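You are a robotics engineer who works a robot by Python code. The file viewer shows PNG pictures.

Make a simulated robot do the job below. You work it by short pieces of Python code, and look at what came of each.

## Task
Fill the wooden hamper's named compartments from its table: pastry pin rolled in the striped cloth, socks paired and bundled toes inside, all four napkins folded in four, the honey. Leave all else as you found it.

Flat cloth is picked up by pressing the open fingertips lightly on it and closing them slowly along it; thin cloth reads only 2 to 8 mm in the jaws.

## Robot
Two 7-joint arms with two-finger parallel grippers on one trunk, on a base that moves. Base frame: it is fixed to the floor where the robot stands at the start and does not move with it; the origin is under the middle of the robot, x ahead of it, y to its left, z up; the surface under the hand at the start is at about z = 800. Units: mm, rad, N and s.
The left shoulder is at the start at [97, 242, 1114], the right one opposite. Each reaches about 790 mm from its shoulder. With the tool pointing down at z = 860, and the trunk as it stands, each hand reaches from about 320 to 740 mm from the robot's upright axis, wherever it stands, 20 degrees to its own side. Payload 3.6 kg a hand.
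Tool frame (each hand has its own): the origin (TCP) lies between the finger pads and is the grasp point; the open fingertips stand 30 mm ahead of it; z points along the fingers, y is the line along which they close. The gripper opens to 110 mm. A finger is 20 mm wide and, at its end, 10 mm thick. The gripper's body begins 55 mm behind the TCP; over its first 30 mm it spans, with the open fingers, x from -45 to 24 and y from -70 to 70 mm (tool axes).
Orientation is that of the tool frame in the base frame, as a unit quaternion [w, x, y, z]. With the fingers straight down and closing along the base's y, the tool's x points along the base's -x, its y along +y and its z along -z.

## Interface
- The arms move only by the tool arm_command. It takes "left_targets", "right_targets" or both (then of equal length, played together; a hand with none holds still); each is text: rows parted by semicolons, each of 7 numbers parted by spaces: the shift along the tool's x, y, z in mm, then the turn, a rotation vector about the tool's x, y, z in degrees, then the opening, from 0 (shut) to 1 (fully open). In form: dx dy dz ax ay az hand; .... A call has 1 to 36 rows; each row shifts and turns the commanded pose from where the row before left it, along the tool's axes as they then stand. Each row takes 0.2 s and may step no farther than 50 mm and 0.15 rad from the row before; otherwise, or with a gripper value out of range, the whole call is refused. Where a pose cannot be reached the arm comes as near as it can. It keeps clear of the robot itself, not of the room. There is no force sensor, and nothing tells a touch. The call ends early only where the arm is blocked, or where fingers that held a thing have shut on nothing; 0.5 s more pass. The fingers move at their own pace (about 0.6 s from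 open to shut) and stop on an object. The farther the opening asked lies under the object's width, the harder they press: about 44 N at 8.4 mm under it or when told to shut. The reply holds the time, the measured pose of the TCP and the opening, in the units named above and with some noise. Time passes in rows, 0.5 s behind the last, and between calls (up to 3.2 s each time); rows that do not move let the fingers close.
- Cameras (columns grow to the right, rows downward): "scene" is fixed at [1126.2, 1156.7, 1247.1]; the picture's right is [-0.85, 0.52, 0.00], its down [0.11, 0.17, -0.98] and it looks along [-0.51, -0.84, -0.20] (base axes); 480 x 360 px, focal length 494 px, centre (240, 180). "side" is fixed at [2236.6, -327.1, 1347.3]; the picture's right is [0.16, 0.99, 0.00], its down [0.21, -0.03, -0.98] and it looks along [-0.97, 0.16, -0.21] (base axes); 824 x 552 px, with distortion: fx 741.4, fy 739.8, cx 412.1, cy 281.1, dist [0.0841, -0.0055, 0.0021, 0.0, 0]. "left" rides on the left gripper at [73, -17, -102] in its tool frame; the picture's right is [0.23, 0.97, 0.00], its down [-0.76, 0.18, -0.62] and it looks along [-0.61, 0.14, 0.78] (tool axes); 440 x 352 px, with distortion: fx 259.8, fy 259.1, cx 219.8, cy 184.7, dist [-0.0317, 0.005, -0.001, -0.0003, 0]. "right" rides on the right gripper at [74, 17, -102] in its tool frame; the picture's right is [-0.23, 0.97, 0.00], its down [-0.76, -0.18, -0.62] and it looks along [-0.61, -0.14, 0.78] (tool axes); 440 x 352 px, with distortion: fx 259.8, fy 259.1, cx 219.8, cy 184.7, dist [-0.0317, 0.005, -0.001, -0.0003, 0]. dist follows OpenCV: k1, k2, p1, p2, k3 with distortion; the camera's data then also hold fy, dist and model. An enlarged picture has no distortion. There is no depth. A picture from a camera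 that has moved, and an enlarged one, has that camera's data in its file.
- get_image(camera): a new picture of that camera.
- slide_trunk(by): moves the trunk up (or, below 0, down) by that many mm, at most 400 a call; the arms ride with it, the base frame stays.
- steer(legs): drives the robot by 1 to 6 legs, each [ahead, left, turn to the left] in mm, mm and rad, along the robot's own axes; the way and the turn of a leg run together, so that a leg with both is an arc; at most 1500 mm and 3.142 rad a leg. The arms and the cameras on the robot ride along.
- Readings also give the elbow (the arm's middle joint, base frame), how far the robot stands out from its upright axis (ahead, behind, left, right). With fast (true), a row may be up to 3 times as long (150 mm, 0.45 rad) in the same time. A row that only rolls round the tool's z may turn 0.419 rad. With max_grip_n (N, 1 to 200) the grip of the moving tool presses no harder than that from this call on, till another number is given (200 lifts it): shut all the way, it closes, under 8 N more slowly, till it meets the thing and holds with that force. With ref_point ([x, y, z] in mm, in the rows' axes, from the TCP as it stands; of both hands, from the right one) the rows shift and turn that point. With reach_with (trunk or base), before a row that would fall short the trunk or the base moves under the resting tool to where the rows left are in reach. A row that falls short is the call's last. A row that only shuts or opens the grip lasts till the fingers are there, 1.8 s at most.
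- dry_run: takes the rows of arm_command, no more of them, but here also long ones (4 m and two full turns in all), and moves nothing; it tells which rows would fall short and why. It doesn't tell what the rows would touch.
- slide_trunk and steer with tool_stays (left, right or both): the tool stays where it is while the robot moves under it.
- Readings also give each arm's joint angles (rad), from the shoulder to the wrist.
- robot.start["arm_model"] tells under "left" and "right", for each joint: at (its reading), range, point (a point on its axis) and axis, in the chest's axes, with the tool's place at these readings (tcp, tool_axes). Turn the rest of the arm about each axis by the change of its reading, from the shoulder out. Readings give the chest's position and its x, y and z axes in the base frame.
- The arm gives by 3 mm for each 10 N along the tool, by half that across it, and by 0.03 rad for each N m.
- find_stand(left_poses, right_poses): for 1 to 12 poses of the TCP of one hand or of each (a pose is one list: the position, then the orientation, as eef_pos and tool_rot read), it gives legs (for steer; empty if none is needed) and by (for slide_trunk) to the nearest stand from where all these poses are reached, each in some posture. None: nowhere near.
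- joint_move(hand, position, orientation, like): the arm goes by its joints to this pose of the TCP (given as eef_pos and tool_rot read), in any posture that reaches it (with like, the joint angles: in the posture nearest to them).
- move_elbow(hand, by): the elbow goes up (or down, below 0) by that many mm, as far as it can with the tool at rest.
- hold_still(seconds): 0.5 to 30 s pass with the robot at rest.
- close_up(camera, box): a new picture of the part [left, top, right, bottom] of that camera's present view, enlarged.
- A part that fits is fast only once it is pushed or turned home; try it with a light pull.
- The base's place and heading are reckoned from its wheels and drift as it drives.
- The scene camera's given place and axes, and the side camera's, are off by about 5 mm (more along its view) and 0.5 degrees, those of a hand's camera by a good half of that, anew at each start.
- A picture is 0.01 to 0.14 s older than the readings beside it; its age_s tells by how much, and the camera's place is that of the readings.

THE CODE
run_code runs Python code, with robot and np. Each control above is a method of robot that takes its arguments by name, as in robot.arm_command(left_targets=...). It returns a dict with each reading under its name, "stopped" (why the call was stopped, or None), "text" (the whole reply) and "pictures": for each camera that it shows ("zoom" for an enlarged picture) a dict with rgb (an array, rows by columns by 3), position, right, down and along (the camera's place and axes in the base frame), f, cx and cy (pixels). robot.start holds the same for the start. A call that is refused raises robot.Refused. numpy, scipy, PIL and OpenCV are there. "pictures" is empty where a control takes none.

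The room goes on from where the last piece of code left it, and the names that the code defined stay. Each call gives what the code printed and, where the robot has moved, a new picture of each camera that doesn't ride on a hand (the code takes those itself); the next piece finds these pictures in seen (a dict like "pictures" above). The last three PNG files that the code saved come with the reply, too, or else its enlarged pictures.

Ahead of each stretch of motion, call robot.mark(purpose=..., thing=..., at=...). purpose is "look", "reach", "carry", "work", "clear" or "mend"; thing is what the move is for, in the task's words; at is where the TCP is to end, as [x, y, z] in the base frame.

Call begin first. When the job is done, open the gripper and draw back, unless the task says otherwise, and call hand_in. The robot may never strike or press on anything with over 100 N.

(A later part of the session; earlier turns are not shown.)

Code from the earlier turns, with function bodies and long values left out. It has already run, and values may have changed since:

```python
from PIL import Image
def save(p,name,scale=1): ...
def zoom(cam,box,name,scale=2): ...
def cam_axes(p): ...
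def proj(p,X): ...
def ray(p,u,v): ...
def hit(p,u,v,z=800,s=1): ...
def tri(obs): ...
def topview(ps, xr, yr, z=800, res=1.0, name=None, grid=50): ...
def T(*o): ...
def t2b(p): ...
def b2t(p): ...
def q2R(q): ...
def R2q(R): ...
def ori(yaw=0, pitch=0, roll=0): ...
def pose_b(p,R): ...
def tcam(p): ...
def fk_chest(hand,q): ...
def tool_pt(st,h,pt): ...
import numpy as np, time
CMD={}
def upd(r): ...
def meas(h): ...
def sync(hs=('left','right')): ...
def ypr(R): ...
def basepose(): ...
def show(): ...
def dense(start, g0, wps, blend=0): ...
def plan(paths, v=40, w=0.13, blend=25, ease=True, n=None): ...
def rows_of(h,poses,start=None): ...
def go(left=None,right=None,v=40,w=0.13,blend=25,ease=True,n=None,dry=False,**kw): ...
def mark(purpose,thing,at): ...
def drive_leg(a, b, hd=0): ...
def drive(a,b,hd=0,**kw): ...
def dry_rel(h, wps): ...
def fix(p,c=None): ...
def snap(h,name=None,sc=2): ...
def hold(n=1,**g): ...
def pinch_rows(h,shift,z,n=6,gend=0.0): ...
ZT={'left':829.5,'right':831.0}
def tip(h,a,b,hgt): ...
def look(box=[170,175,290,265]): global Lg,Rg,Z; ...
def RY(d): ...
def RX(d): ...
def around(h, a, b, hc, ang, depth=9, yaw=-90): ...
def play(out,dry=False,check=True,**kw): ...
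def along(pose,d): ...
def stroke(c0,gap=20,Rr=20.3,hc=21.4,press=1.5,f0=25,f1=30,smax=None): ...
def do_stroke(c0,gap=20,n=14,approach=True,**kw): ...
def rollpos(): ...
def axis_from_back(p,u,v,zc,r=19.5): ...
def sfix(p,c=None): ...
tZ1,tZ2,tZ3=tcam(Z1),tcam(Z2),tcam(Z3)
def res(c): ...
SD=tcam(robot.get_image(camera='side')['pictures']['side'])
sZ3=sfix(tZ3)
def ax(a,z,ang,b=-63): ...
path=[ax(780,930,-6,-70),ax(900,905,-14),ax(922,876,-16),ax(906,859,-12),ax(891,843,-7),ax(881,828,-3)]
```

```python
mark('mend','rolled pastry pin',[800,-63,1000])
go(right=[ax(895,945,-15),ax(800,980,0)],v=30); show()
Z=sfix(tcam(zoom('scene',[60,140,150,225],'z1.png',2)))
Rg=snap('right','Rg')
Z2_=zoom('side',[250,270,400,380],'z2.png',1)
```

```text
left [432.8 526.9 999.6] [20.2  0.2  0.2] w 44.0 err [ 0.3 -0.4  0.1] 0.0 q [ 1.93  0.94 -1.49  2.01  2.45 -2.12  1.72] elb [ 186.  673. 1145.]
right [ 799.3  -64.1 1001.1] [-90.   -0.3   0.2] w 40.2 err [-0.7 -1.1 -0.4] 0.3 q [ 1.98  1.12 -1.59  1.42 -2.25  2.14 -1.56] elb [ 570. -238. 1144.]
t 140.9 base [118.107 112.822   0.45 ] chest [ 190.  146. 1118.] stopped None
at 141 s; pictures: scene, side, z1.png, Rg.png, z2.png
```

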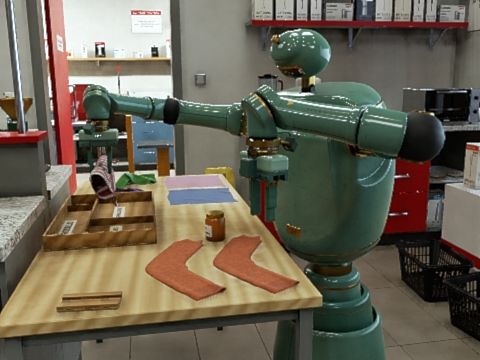

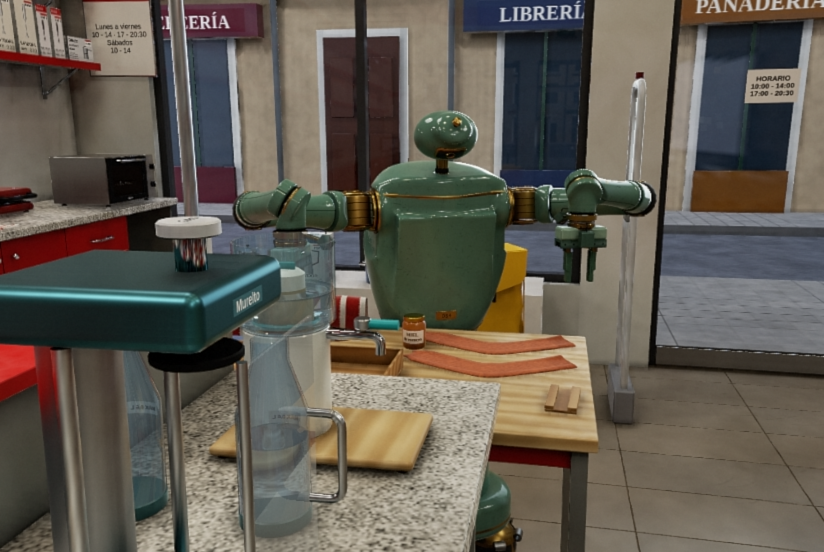

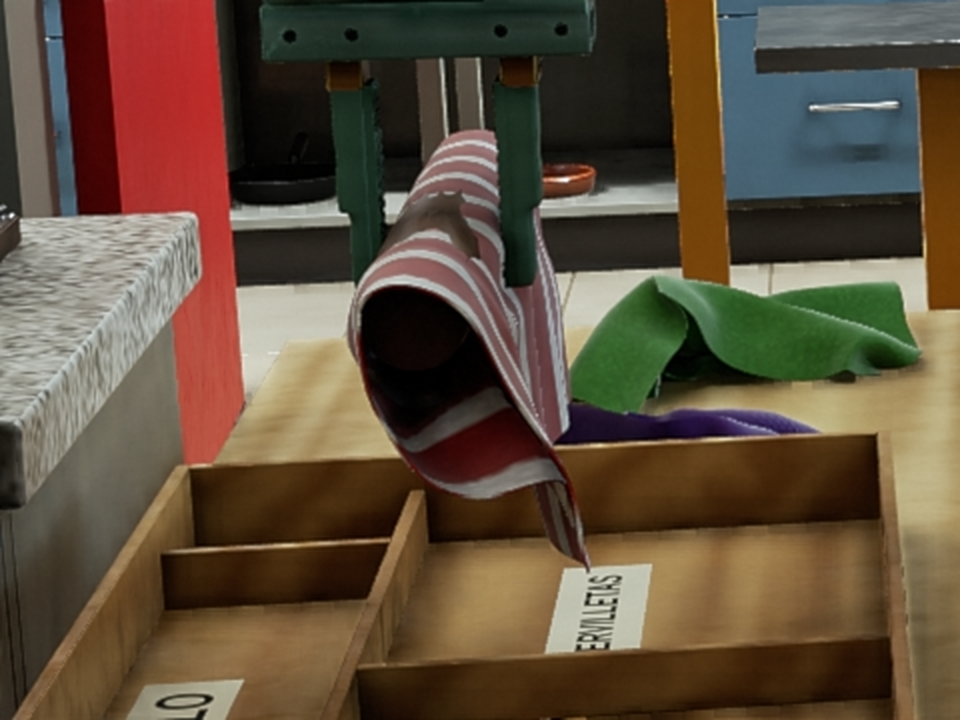

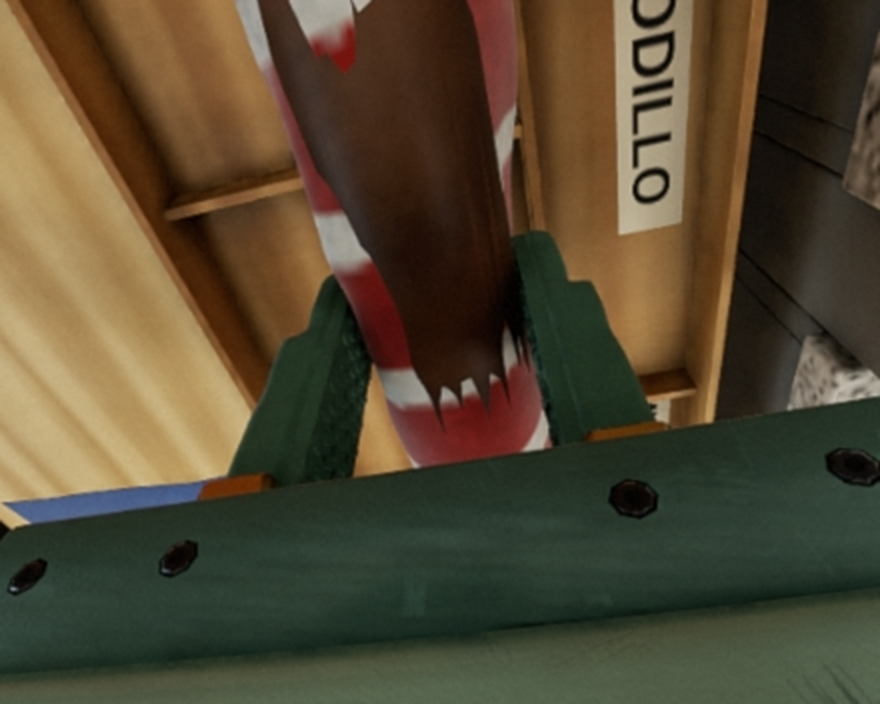

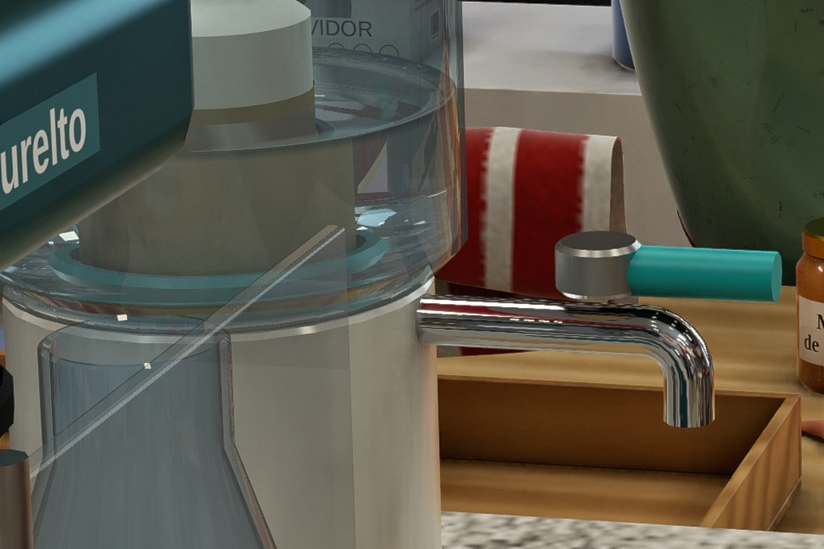

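```python
print('counter',hit(Rg,845,190,900,2).round(0),hit(Rg,805,337,900,2).round(0),'far wall top',hit(Rg,752,2,845,2).round(0),hit(Rg,700,420,845,2).round(0),'divider',hit(Rg,530,150,831,2).round(0),hit(Rg,690,378,831,2).round(0))
mark('carry','rolled pastry pin',[880,-63,850])
go(right=[ax(900,955,-16),ax(923,915,-21),ax(924,880,-21)],v=22); show()
Z=sfix(tcam(zoom('scene',[40,175,110,245],'z1.png',2)))
Rg=snap('right','Rg')
```

```text
counter [950. -99. 900.] [ 949. -169.  900.] far wall top [933. -36. 845.] [ 930. -274.  845.] divider [840. -79. 831.] [ 927. -247.  831.]
left [432.8 526.9 999.7] [20.2  0.2  0.2] w 44.0 err [ 0.3 -0.4  0.2] 0.0 q [ 1.93  0.94 -1.49  2.01  2.45 -2.12  1.72] elb [ 186.  673. 1145.]
right [916.6 -63.1 899.6] [-90.1  -0.2  21.1] w 40.2 err [-0.3 -0.1 -0.6] 0.2 q [ 1.64  0.99 -1.45  1.14 -2.28  1.46 -1.36] elb [ 592. -201. 1089.]
t 143.8 base [118.107 112.822   0.45 ] chest [ 190.  146. 1118.] stopped None
at 144 s; pictures: scene, side, z1.png, Rg.png
```

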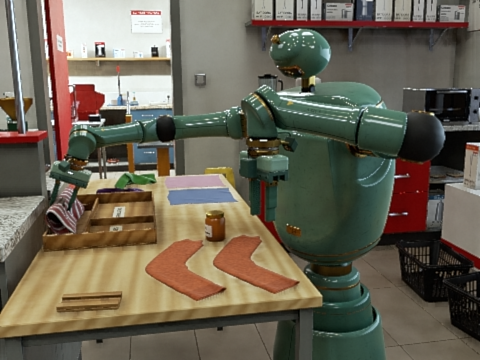

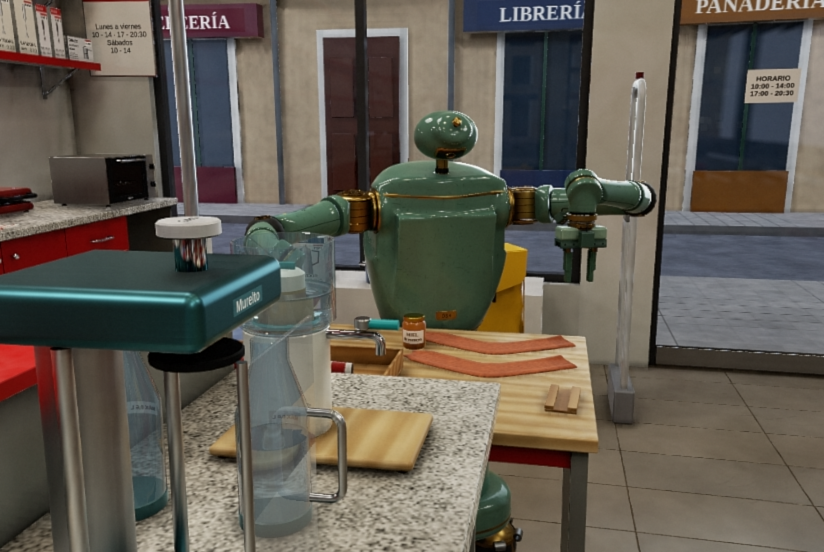

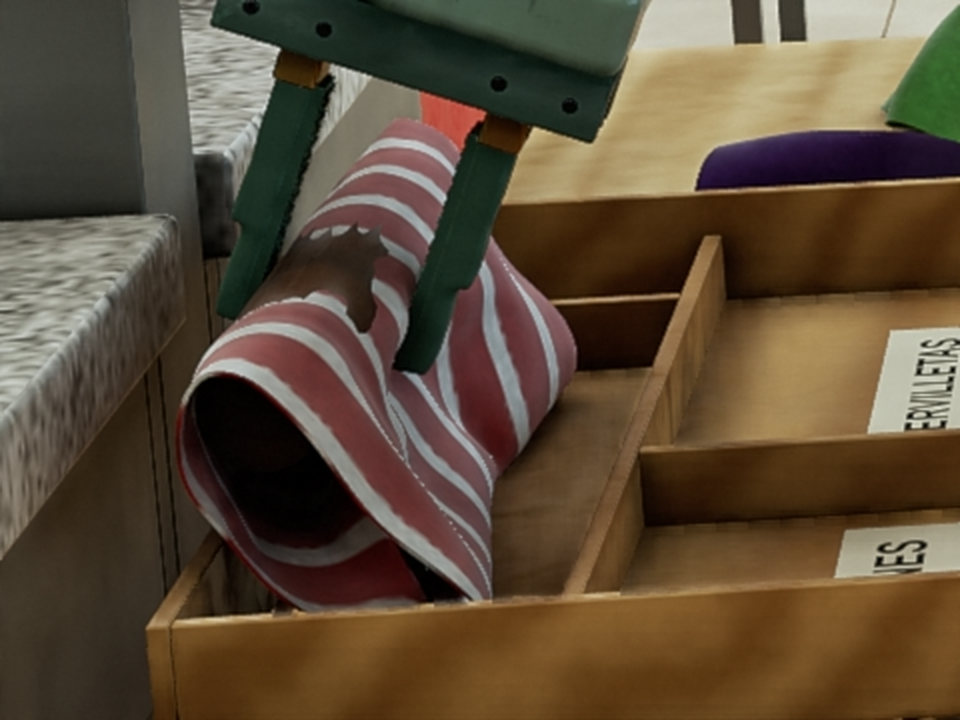

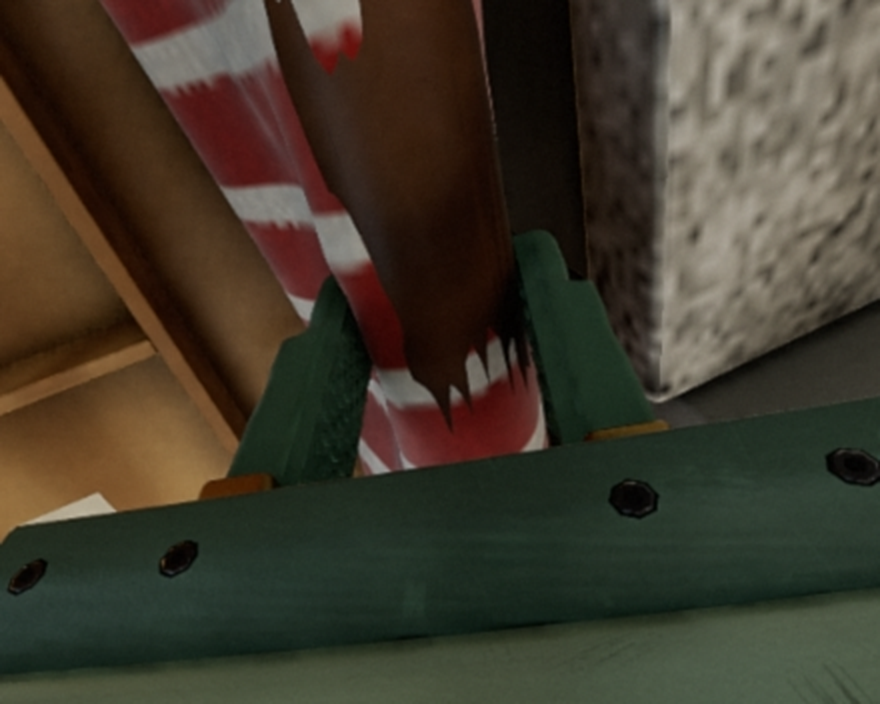

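```python
def ax2(a,z,ang,yaw,b=-63): 
    R=RY(ang)*ori(yaw); return np.array([a,b,z+1.5])-R.apply([0,0,20]),R
path=[ax(915,920,-19),ax(870,965,-10),ax(760,980,0),ax2(735,980,0,-135),ax2(735,975,0,-180),ax2(735,965,0,-225),ax2(745,945,0,-270)]
go(right=path,v=35,w=0.14,dry=True)
rest=[ax2(775,900,-3,-270),ax2(795,884,-4,-270),ax2(830,878,-6,-270),ax2(865,866,-9,-270),ax2(897,852,-12,-270),ax2(893,827.5,-10,-270)]
poses=[(p,R,0.2) for p,R in path+rest]
print(robot.dry_run(right_targets='; '.join(rows_of('right',poses)))['text'])
```

```text
30 rows: every row is in reach
every row is in reach
at 144 s; pictures: scene, side
```

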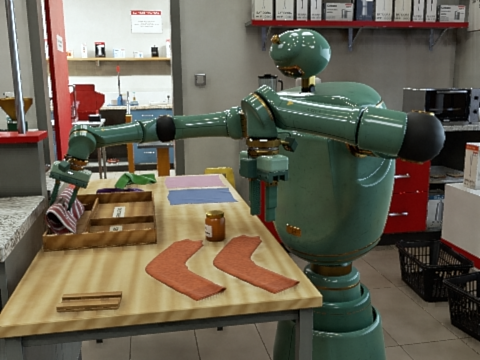

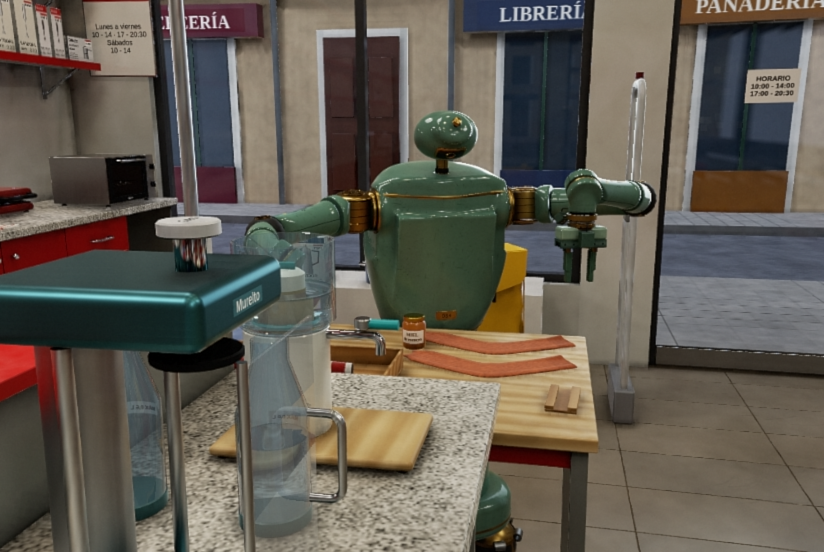

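```python
go(right=path+[ax2(775,900,-3,-270),ax2(795,884,-4,-270)],v=35,w=0.14,blend=15); show()
Z=sfix(tcam(zoom('scene',[50,175,130,250],'z1.png',2)))
Rg=snap('right','Rg')
```

```text
left [432.7 526.9 999.7] [20.2  0.2  0.2] w 44.0 err [ 0.2 -0.5  0.2] 0.0 q [ 1.93  0.94 -1.49  2.01  2.45 -2.12  1.72] elb [ 185.  672. 1145.]
right [793.4 -63.2 904.9] [90.1  0.1 -3.9] w 40.2 err [-0.2 -0.2 -0.6] 0.2 q [ 1.43  1.16 -1.15  1.55 -2.4   1.97  1.72] elb [ 560. -250. 1073.]
t 151.4 base [118.107 112.822   0.45 ] chest [ 190.  146. 1118.] stopped None
at 152 s; pictures: scene, side, z1.png, Rg.png
```

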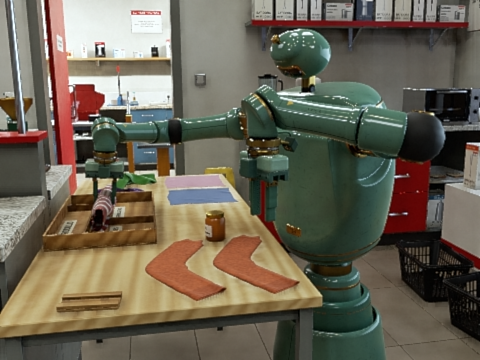

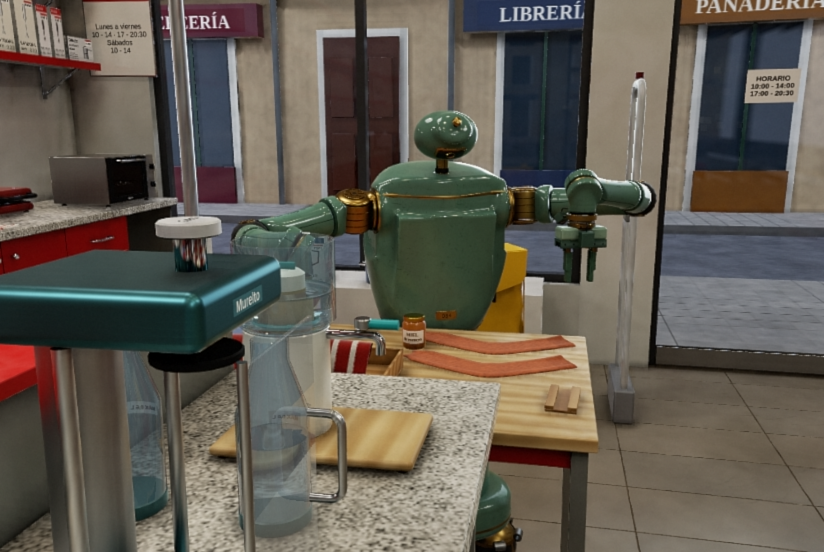

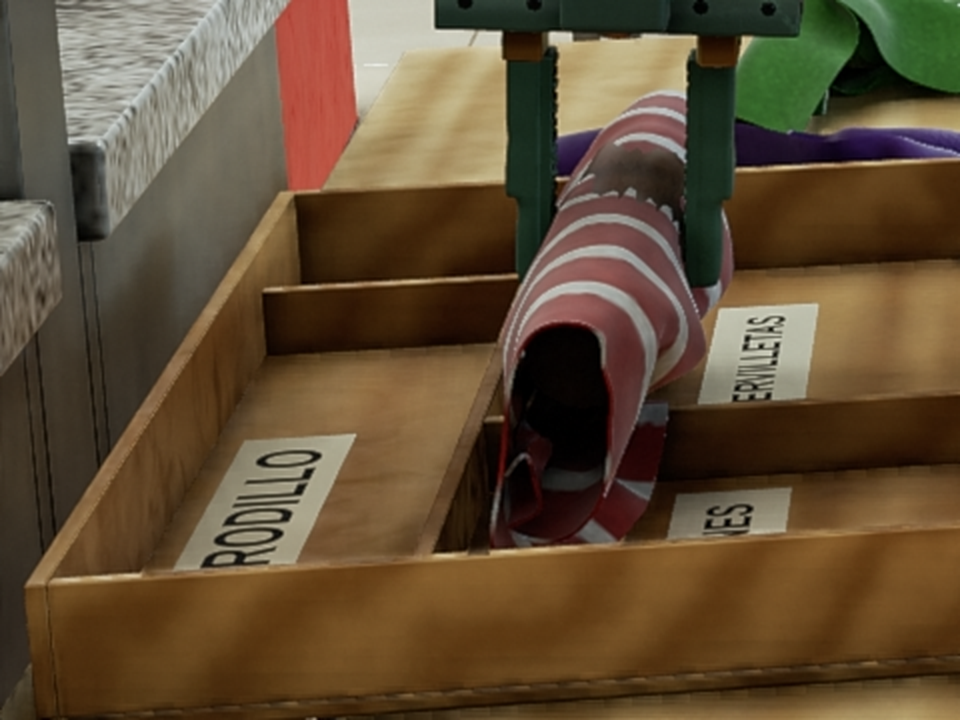

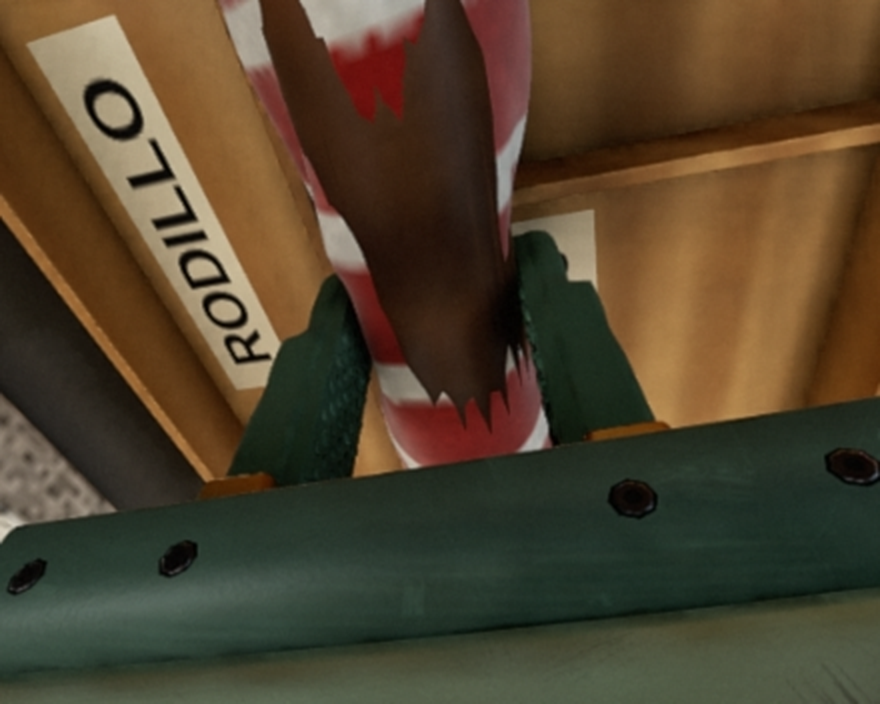

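```python
go(right=[ax2(830,878,-6,-270),ax2(865,867,-9,-270),ax2(897,853,-12,-270),ax2(896,838,-11,-270),ax2(894,829,-10,-270)],v=14,w=0.1,blend=8); show()
Z=sfix(tcam(zoom('scene',[40,180,110,245],'z1.png',2)))
Rg=snap('right','Rg')
```

```text
left [432.8 526.9 999.6] [20.2  0.2  0.2] w 44.0 err [ 0.3 -0.4  0.1] 0.0 q [ 1.93  0.94 -1.49  2.01  2.45 -2.12  1.72] elb [ 186.  673. 1145.]
right [889.6 -63.7 850.1] [ 89.8   0.1 -10. ] w 40.2 err [-0.9 -0.7 -0.1] 0.2 q [ 1.41  0.91 -1.13  1.04 -2.44  1.7   1.59] elb [ 593. -184. 1046.]
t 154.2 base [118.107 112.822   0.45 ] chest [ 190.  146. 1118.] stopped None
at 154 s; pictures: scene, side, z1.png, Rg.png
```

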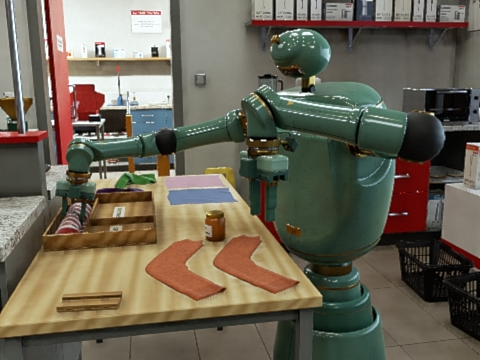

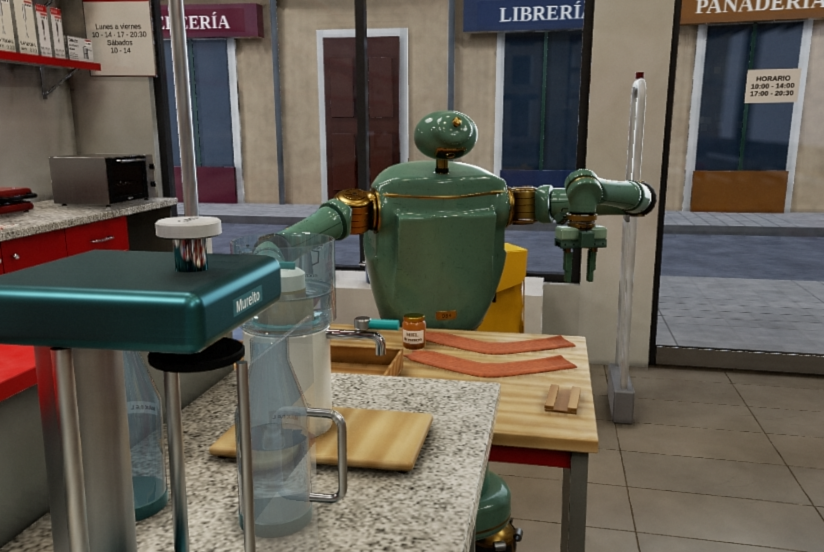

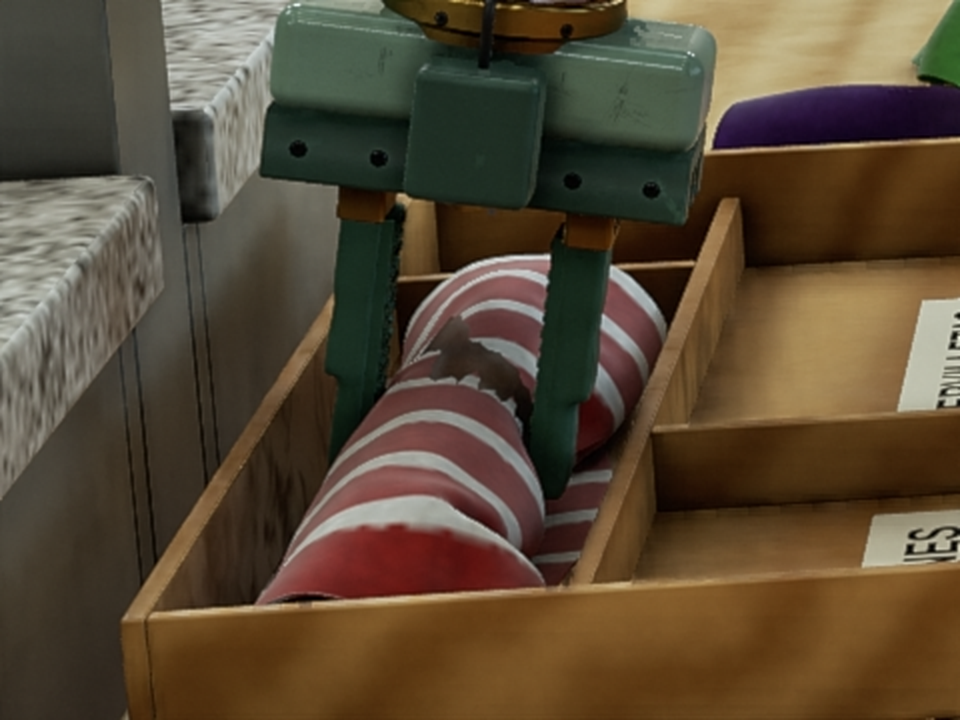

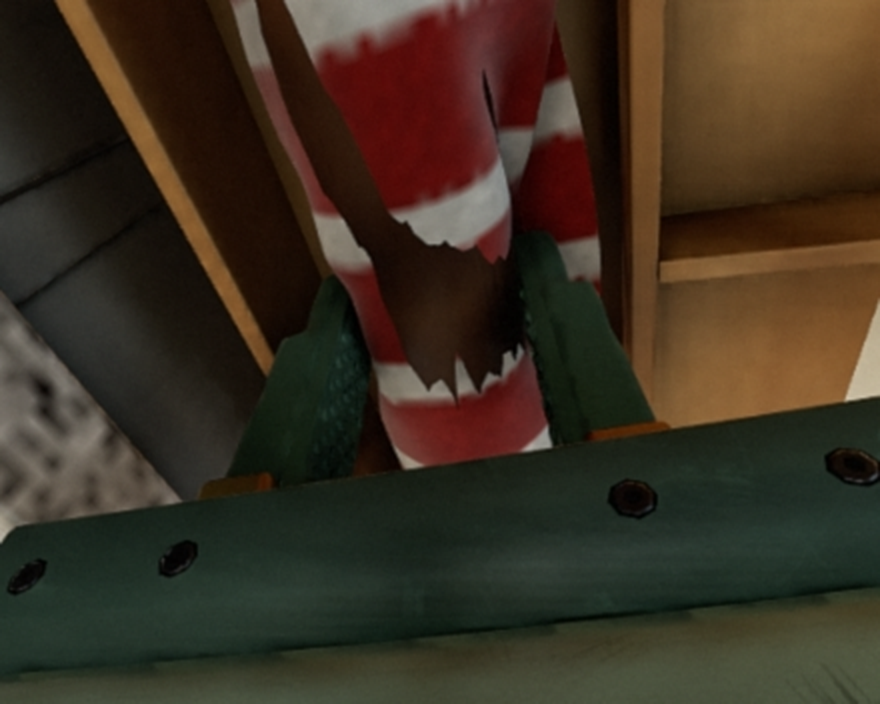

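```python
e=ax2(894,825.5,-9,-270)
play({'right':[e+(0.2,)]}); show()
mark('clear','rolled pastry pin',[870,-63,940])
play({'right':[e+(0.36,),e+(0.44,),along(e,[0,0,-3])+(0.45,),along(e,[0,0,-20])+(0.45,),along(e,[0,0,-55])+(0.45,),along(e,[0,0,-90])+(0.45,),along(e,[0,0,-105])+(0.45,)]}); show()
Z=sfix(tcam(zoom('scene',[40,180,110,245],'z1.png',2)))
Rg=snap('right','Rg')
```

```text
left [432.6 526.9 999.7] [20.2  0.2  0.2] w 44.0 err [ 0.1 -0.5  0.2] 0.0 q [ 1.93  0.94 -1.49  2.01  2.45 -2.12  1.72] elb [ 186.  673. 1145.]
right [890.2 -63.  846.4] [89.9  0.3 -9. ] w 40.2 err [-0.7  0.  -0.4] 0.3 q [ 1.41  0.89 -1.13  1.   -2.43  1.7   1.56] elb [ 594. -179. 1046.]
t 155.0 base [118.107 112.822   0.45 ] chest [ 190.  146. 1118.] stopped None
left [432.5 527.1 999.6] [20.2  0.2  0.2] w 44.0 err [ 0.  -0.3  0.1] 0.0 q [ 1.93  0.94 -1.49  2.01  2.45 -2.12  1.72] elb [ 186.  673. 1145.]
right [873.2 -63.5 949.9] [89.9 -0.1 -9. ] w 48.9 err [-1.2 -0.5 -0.6] 0.1 q [ 1.62  0.98 -1.2   1.17 -2.49  1.98  1.51] elb [ 592. -201. 1092.]
t 156.9 base [118.107 112.822   0.45 ] chest [ 189.  146. 1118.] stopped None
at 157 s; pictures: scene, side, z1.png, Rg.png
```

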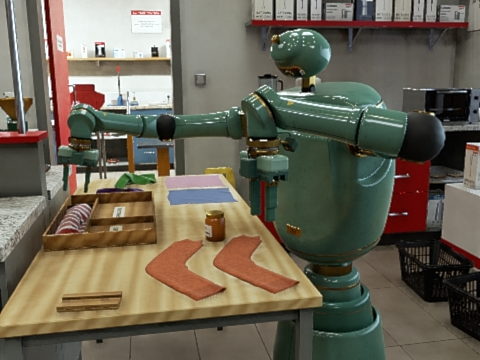

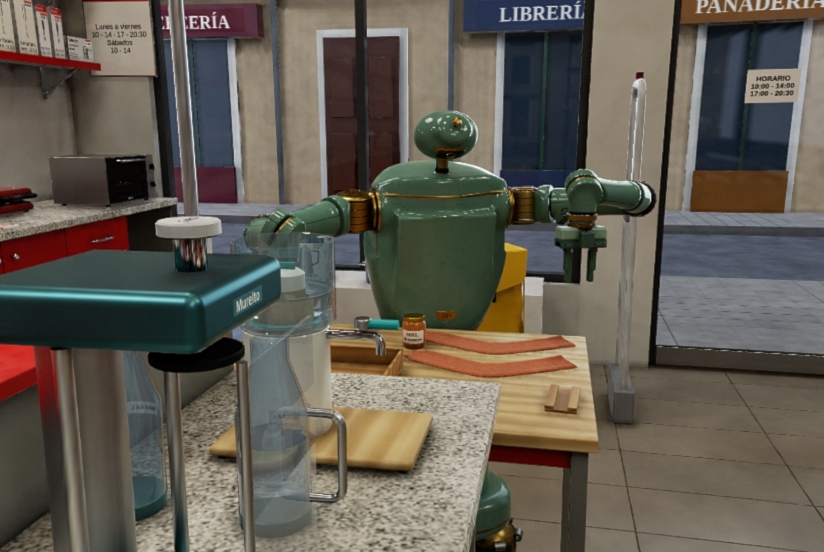

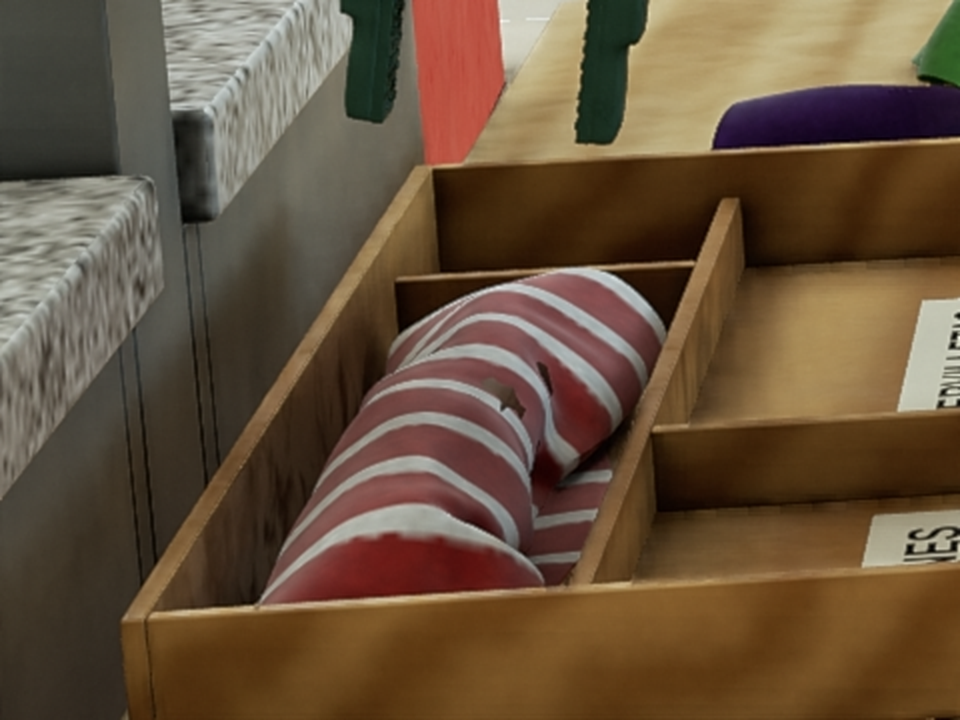

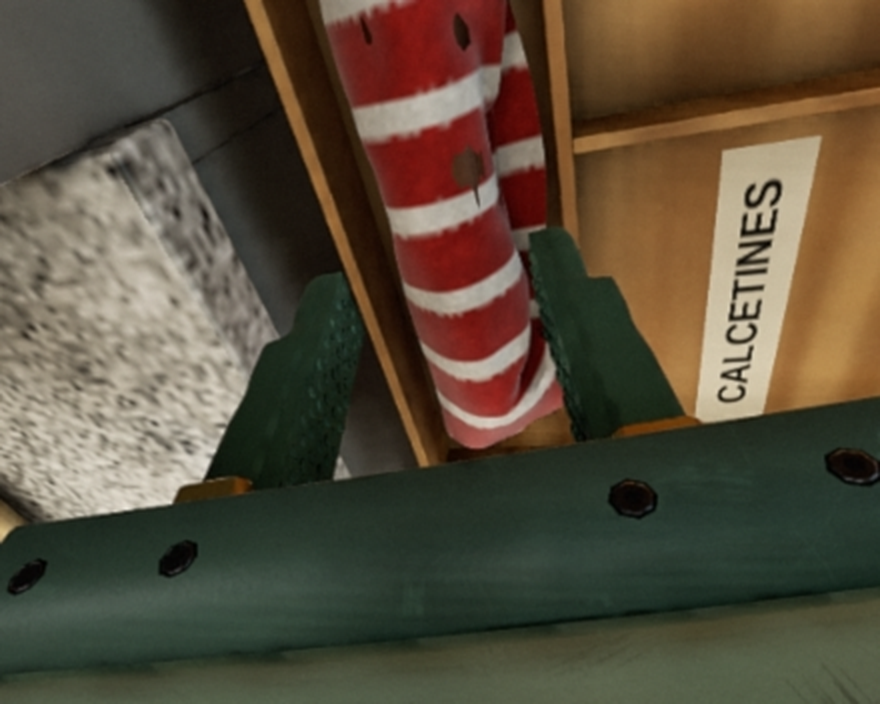

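```python
def rel(x,y,z,yaw=0,base=None):
    a,b,hd=basepose() if base is None else base; c,s=np.cos(hd),np.sin(hd)
    return [a+c*x-s*y,b+s*x+c*y,z],ori(yaw+np.degrees(hd))
mark('reach','socks',[410,185,835])
g=0.38
pr=[([790,-10,990],ori(125),g),rel(420,-170,990,152)+(g,)]
pl=[rel(420,200,990,12)+(g,),rel(365,150,990,28)+(g,)]
go(left=pl,right=pr,v=42,w=0.14); show()
drive(62,325,0); show()
Lg=snap('left','Lg'); Rg=snap('right','Rg')
im1=topview([Lg],(290,760),(50,600),z=803,res=0.8); im2=topview([Rg],(290,760),(50,600),z=803,res=0.8)
def hcat(ims,name):
    W=sum(i.width for i in ims); H=max(i.height for i in ims); o=Image.new('RGB',(W,H)); x=0
    for i in ims: o.paste(i,(x,0)); x+=i.width
    o.save(name)
hcat([im1,im2],'t.png')
```

```text
left [381.2 407.  989.8] [53.9  0.2 -0.2] w 41.0 err [-0.4  0.4 -0.2] 0.3 q [ 2.1   0.78 -1.65  2.34  2.41 -1.84  2.62] elb [ 225.  651. 1187.]
right [570.1 141.8 990.7] [ 1.776e+02 -1.000e-01 -1.000e-01] w 41.9 err [-0.1 -0.5  0.7] 0.2 q [ 1.76  0.77 -1.3   2.15 -2.26  2.25  1.08] elb [ 616. -137. 1114.]
t 160.5 base [118.107 112.822   0.45 ] chest [ 190.  146. 1118.] stopped None
left [432.4 471.6 989.8] [27.3  0.2 -0.1] w 41.0 err [0. 0. 0.] 0.0 q [ 2.1   0.78 -1.65  2.34  2.41 -1.84  2.62] elb [ 402.  759. 1187.]
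right [482.1 150.1 990.9] [ 1.51e+02 -1.00e-01 -0.00e+00] w 41.9 err [0. 0. 0.] 0.0 q [ 1.76  0.77 -1.3   2.16 -2.26  2.25  1.08] elb [ 399. -120. 1114.]
t 162.6 base [ 6.45740e+01  3.22323e+02 -1.10000e-02] chest [ 144.  324. 1118.] stopped None
at 163 s; pictures: scene, side, Lg.png, Rg.png, t.png
```

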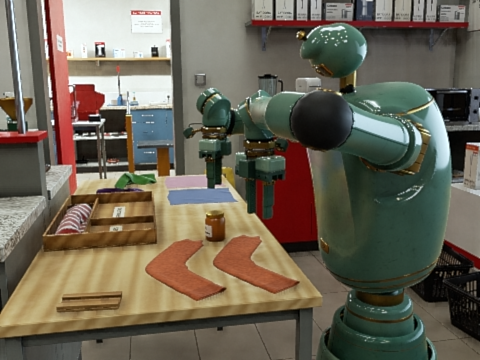

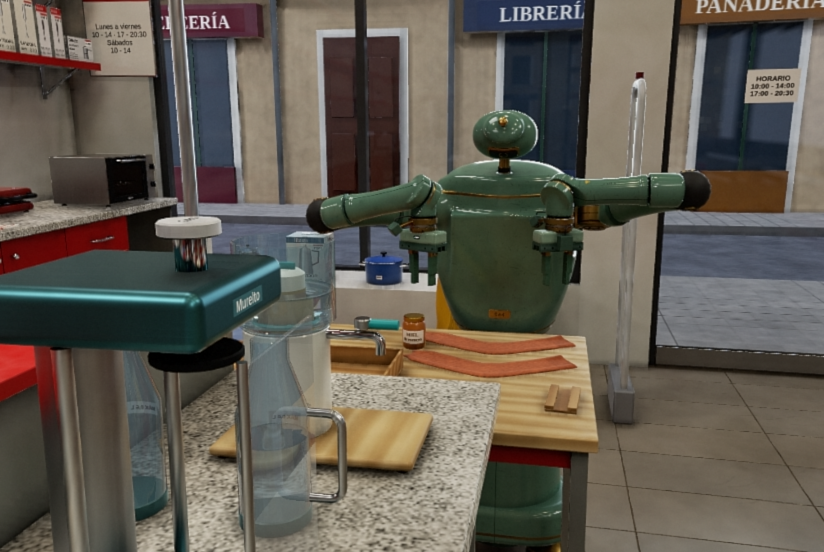

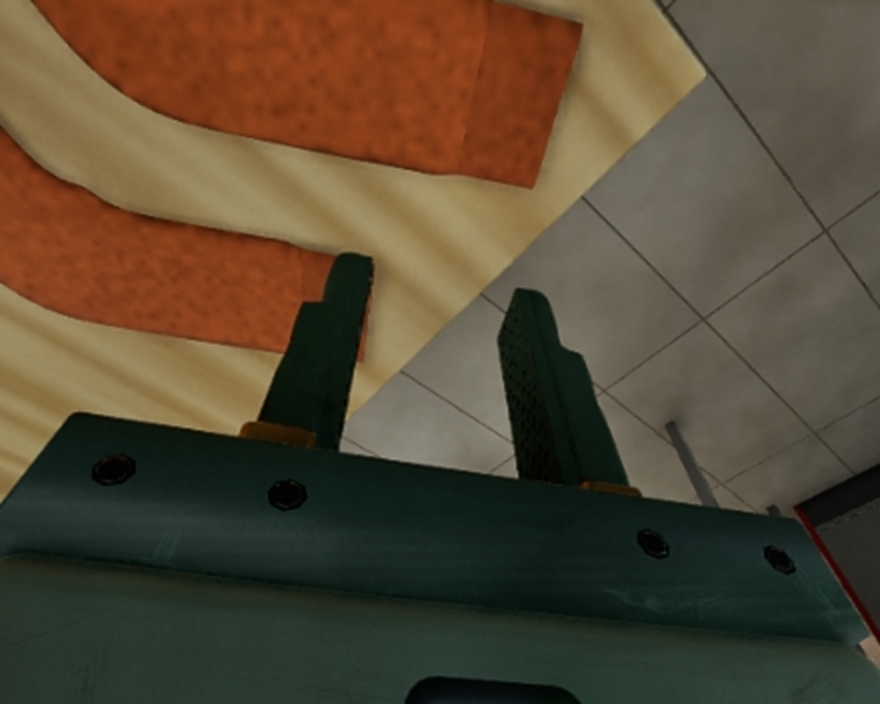

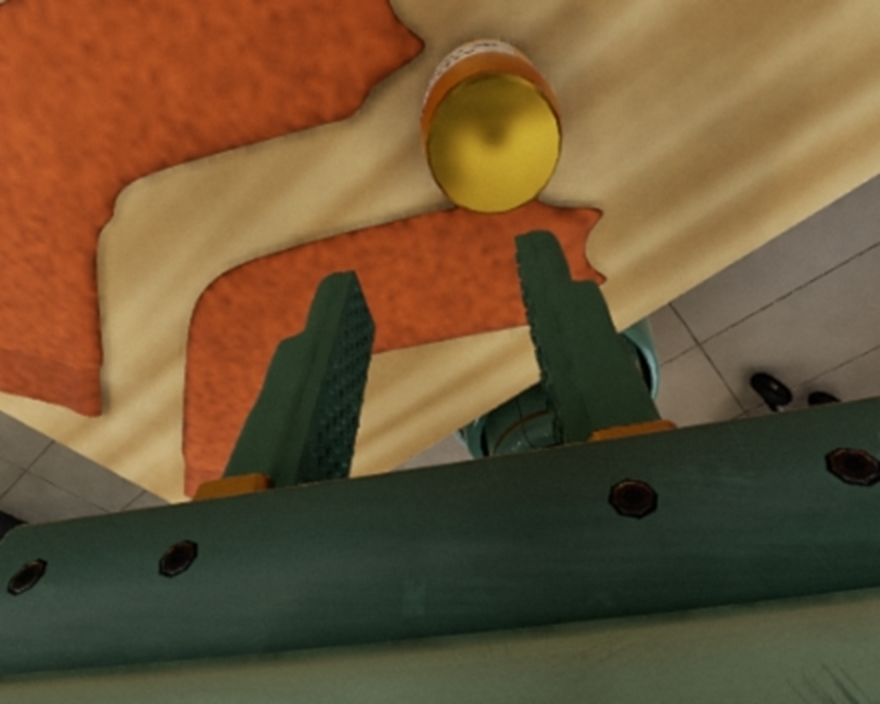

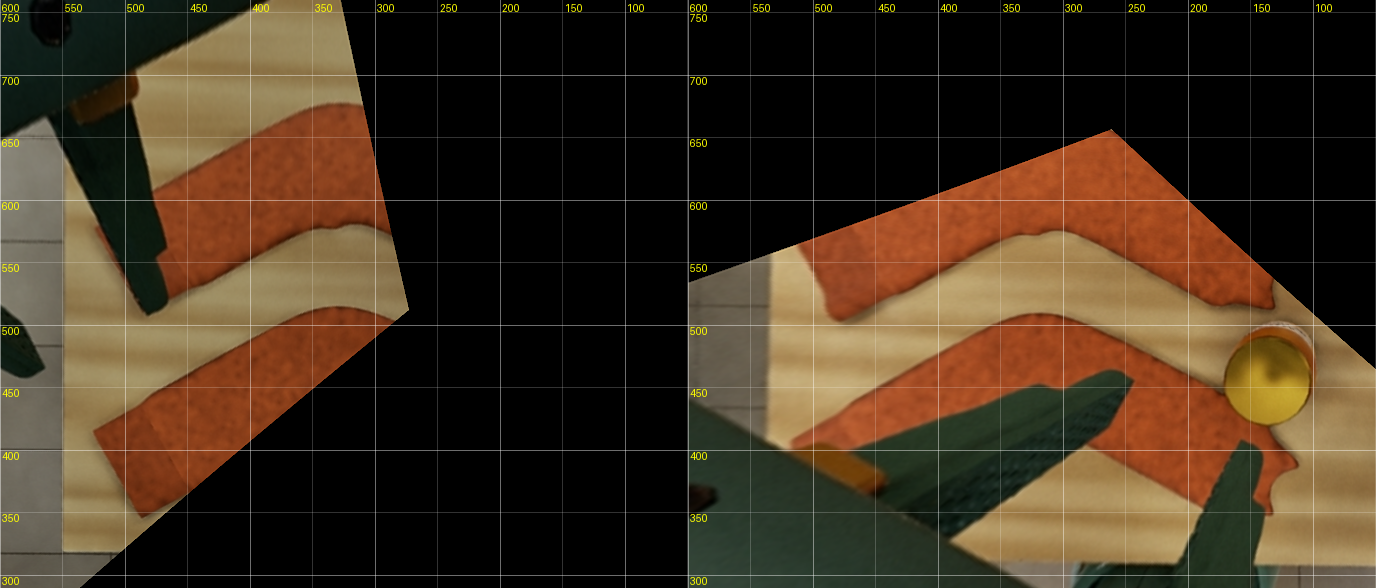

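```python
def dirv(deg): return np.array([np.cos(np.radians(deg)),np.sin(np.radians(deg))])
g=40/110
pL=np.array([402,466.5]); pR=np.array([405,183.])
mark('reach','socks',[405,183,833])
pl=[(tip('left',*pL,50),ori(28.5),g),(tip('left',*pL,8),ori(28.5),g)]
pr=[(tip('right',*pR,95),ori(152),g),(tip('right',*pR,8),ori(152),g)]
go(left=pl,right=pr,v=35); 
go(left=[(tip('left',*pL,0.5),)],right=[(tip('right',*pR,0.5),)],n=2); show()
look([180,200,320,310])
```

```text
left [402.  465.3 831.5] [28.5  0.1  0.1] w 38.1 err [ 0.  -1.2  1.5] 0.2 q [ 1.67  0.74 -1.83  2.4   1.77 -1.7   2.74] elb [ 417.  749. 1077.]
right [405.9 182.7 832.4] [ 1.52e+02 -1.00e-01 -0.00e+00] w 38.9 err [ 0.9 -0.3  0.9] 0.1 q [ 1.37  0.72 -1.51  2.37 -2.62  2.01  1.43] elb [ 389. -106. 1013.]
t 166.0 base [ 6.44900e+01  3.21972e+02 -1.00000e-02] chest [ 143.  323. 1119.] stopped None
at 166 s; pictures: scene, side, Lg.png, Rg.png, z1.png
```

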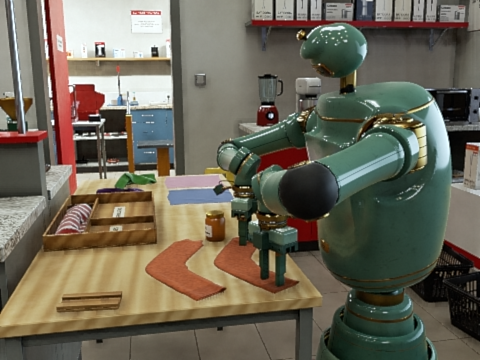

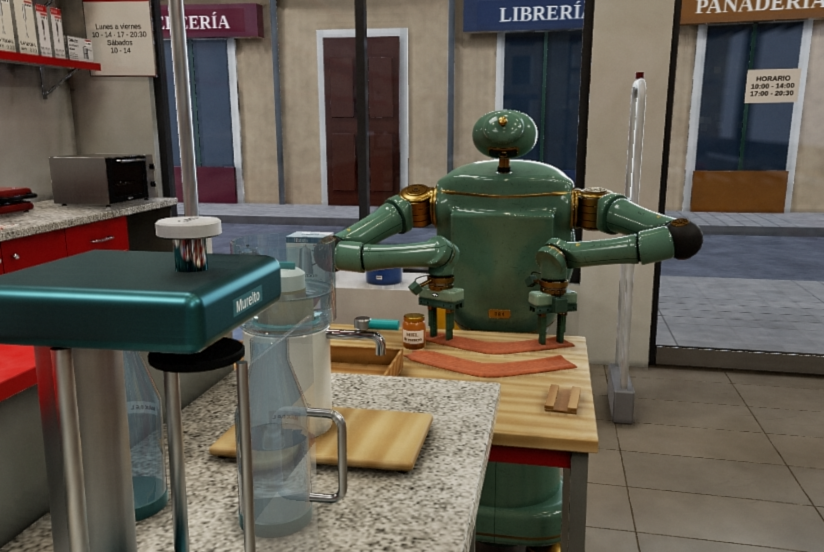

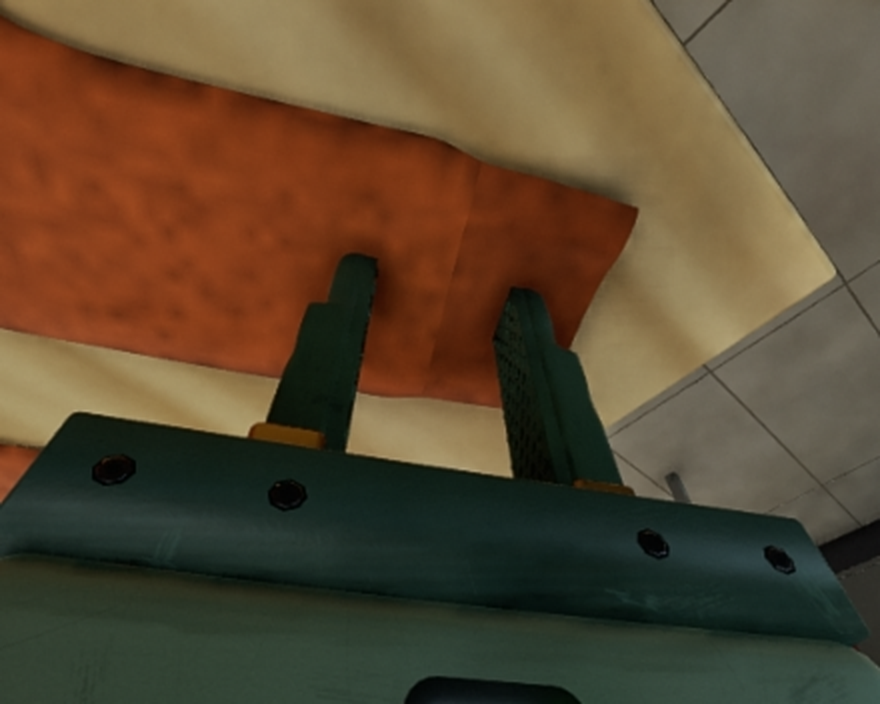

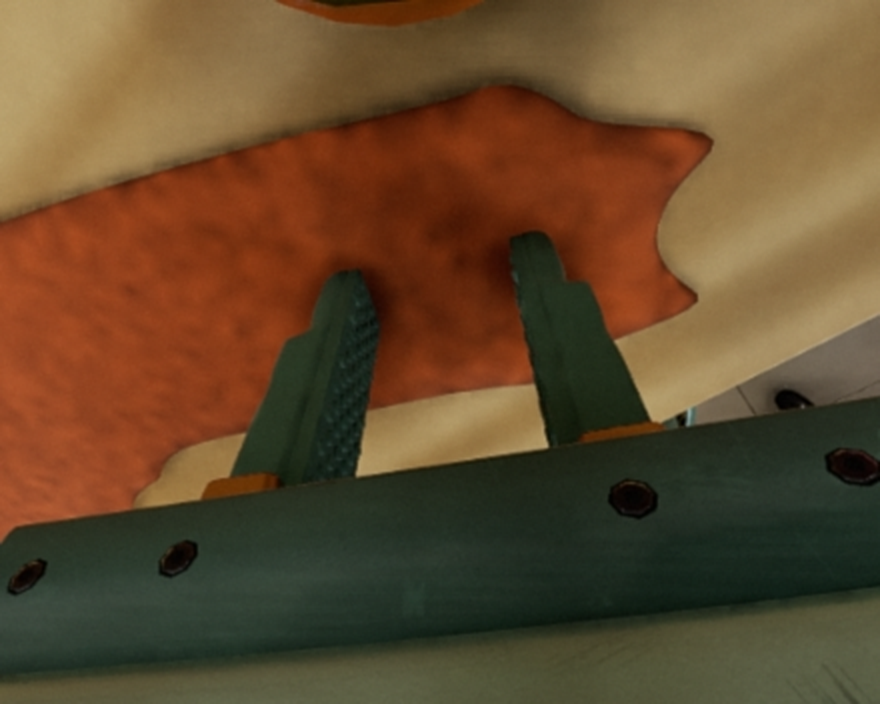

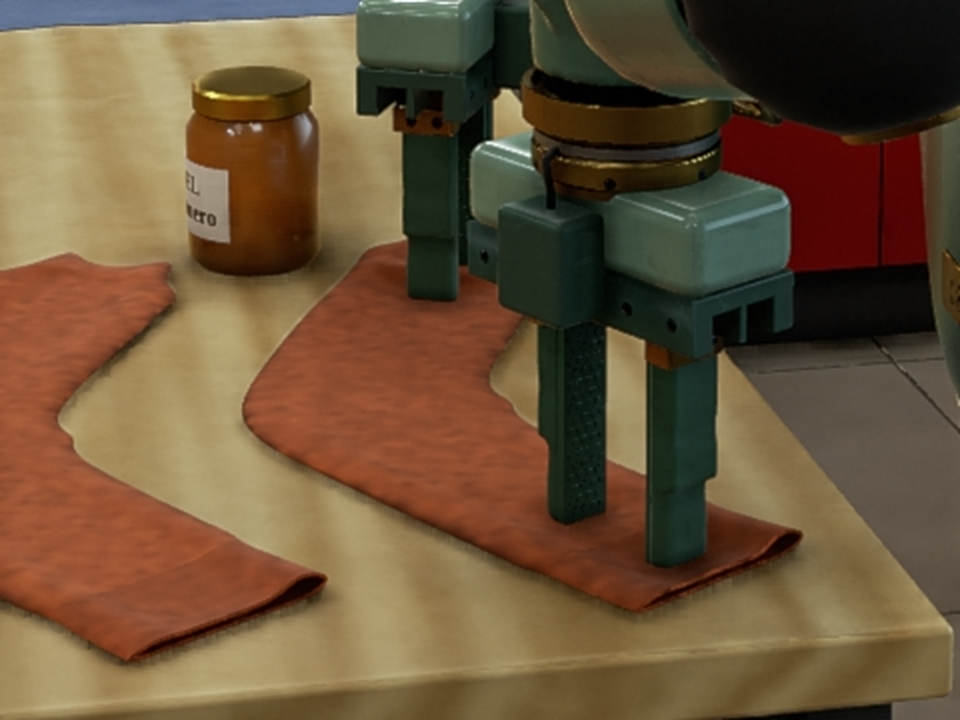

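```python
mark('carry','socks',[575,200,842])
play({'left':pinch_rows('left',dirv(-61.5)*16,ZT['left']-0.3),'right':pinch_rows('right',dirv(62)*16,ZT['right']-0.7)},max_grip_n=200); show()
pL2=CMD['left'][0][:2].copy(); pR2=CMD['right'][0][:2].copy()
go(left=[(tip('left',pL2[0]+3,pL2[1]-1,50),),(tip('left',pL2[0]+25,pL2[1]-1,125),)],right=[(tip('right',pR2[0],pR2[1]+1,50),),(tip('right',pR2[0]+25,pR2[1]+1,125),)],v=20); show()
look([160,170,320,310]); zoom('side',[390,250,600,390],'z2.png',1)
```

```text
left [409.5 451.4 831.5] [28.6 -0.1  0.2] w 3.2 err [-0.1 -1.1  2.3] 0.3 q [ 1.67  0.68 -1.82  2.36  1.79 -1.69  2.74] elb [ 428.  735. 1077.]
right [413.1 196.9 832.2] [1.52e+02 1.00e-01 0.00e+00] w 3.0 err [ 0.6 -0.3  1.9] 0.1 q [ 1.38  0.66 -1.51  2.32 -2.61  2.02  1.43] elb [ 399.  -92. 1010.]
t 167.8 base [ 6.45840e+01  3.22006e+02 -1.00000e-02] chest [ 143.  323. 1119.] stopped None
left [434.6 450.4 954.7] [28.7 -0.3  0. ] w 3.2 err [-0.  -1.1  0.2] 0.4 q [ 2.    0.7  -1.68  2.33  2.27 -1.78  2.68] elb [ 422.  739. 1166.]
right [438.5 197.5 955.8] [152.    0.2  -0.2] w 3.0 err [ 0.9 -0.6 -0.2] 0.3 q [ 1.65  0.64 -1.31  2.28 -2.33  2.22  1.32] elb [ 422.  -85. 1085.]
t 170.1 base [ 6.45840e+01  3.22006e+02 -1.00000e-02] chest [ 144.  323. 1119.] stopped None
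at 170 s; pictures: scene, side, Rg.png, z1.png, z2.png
```

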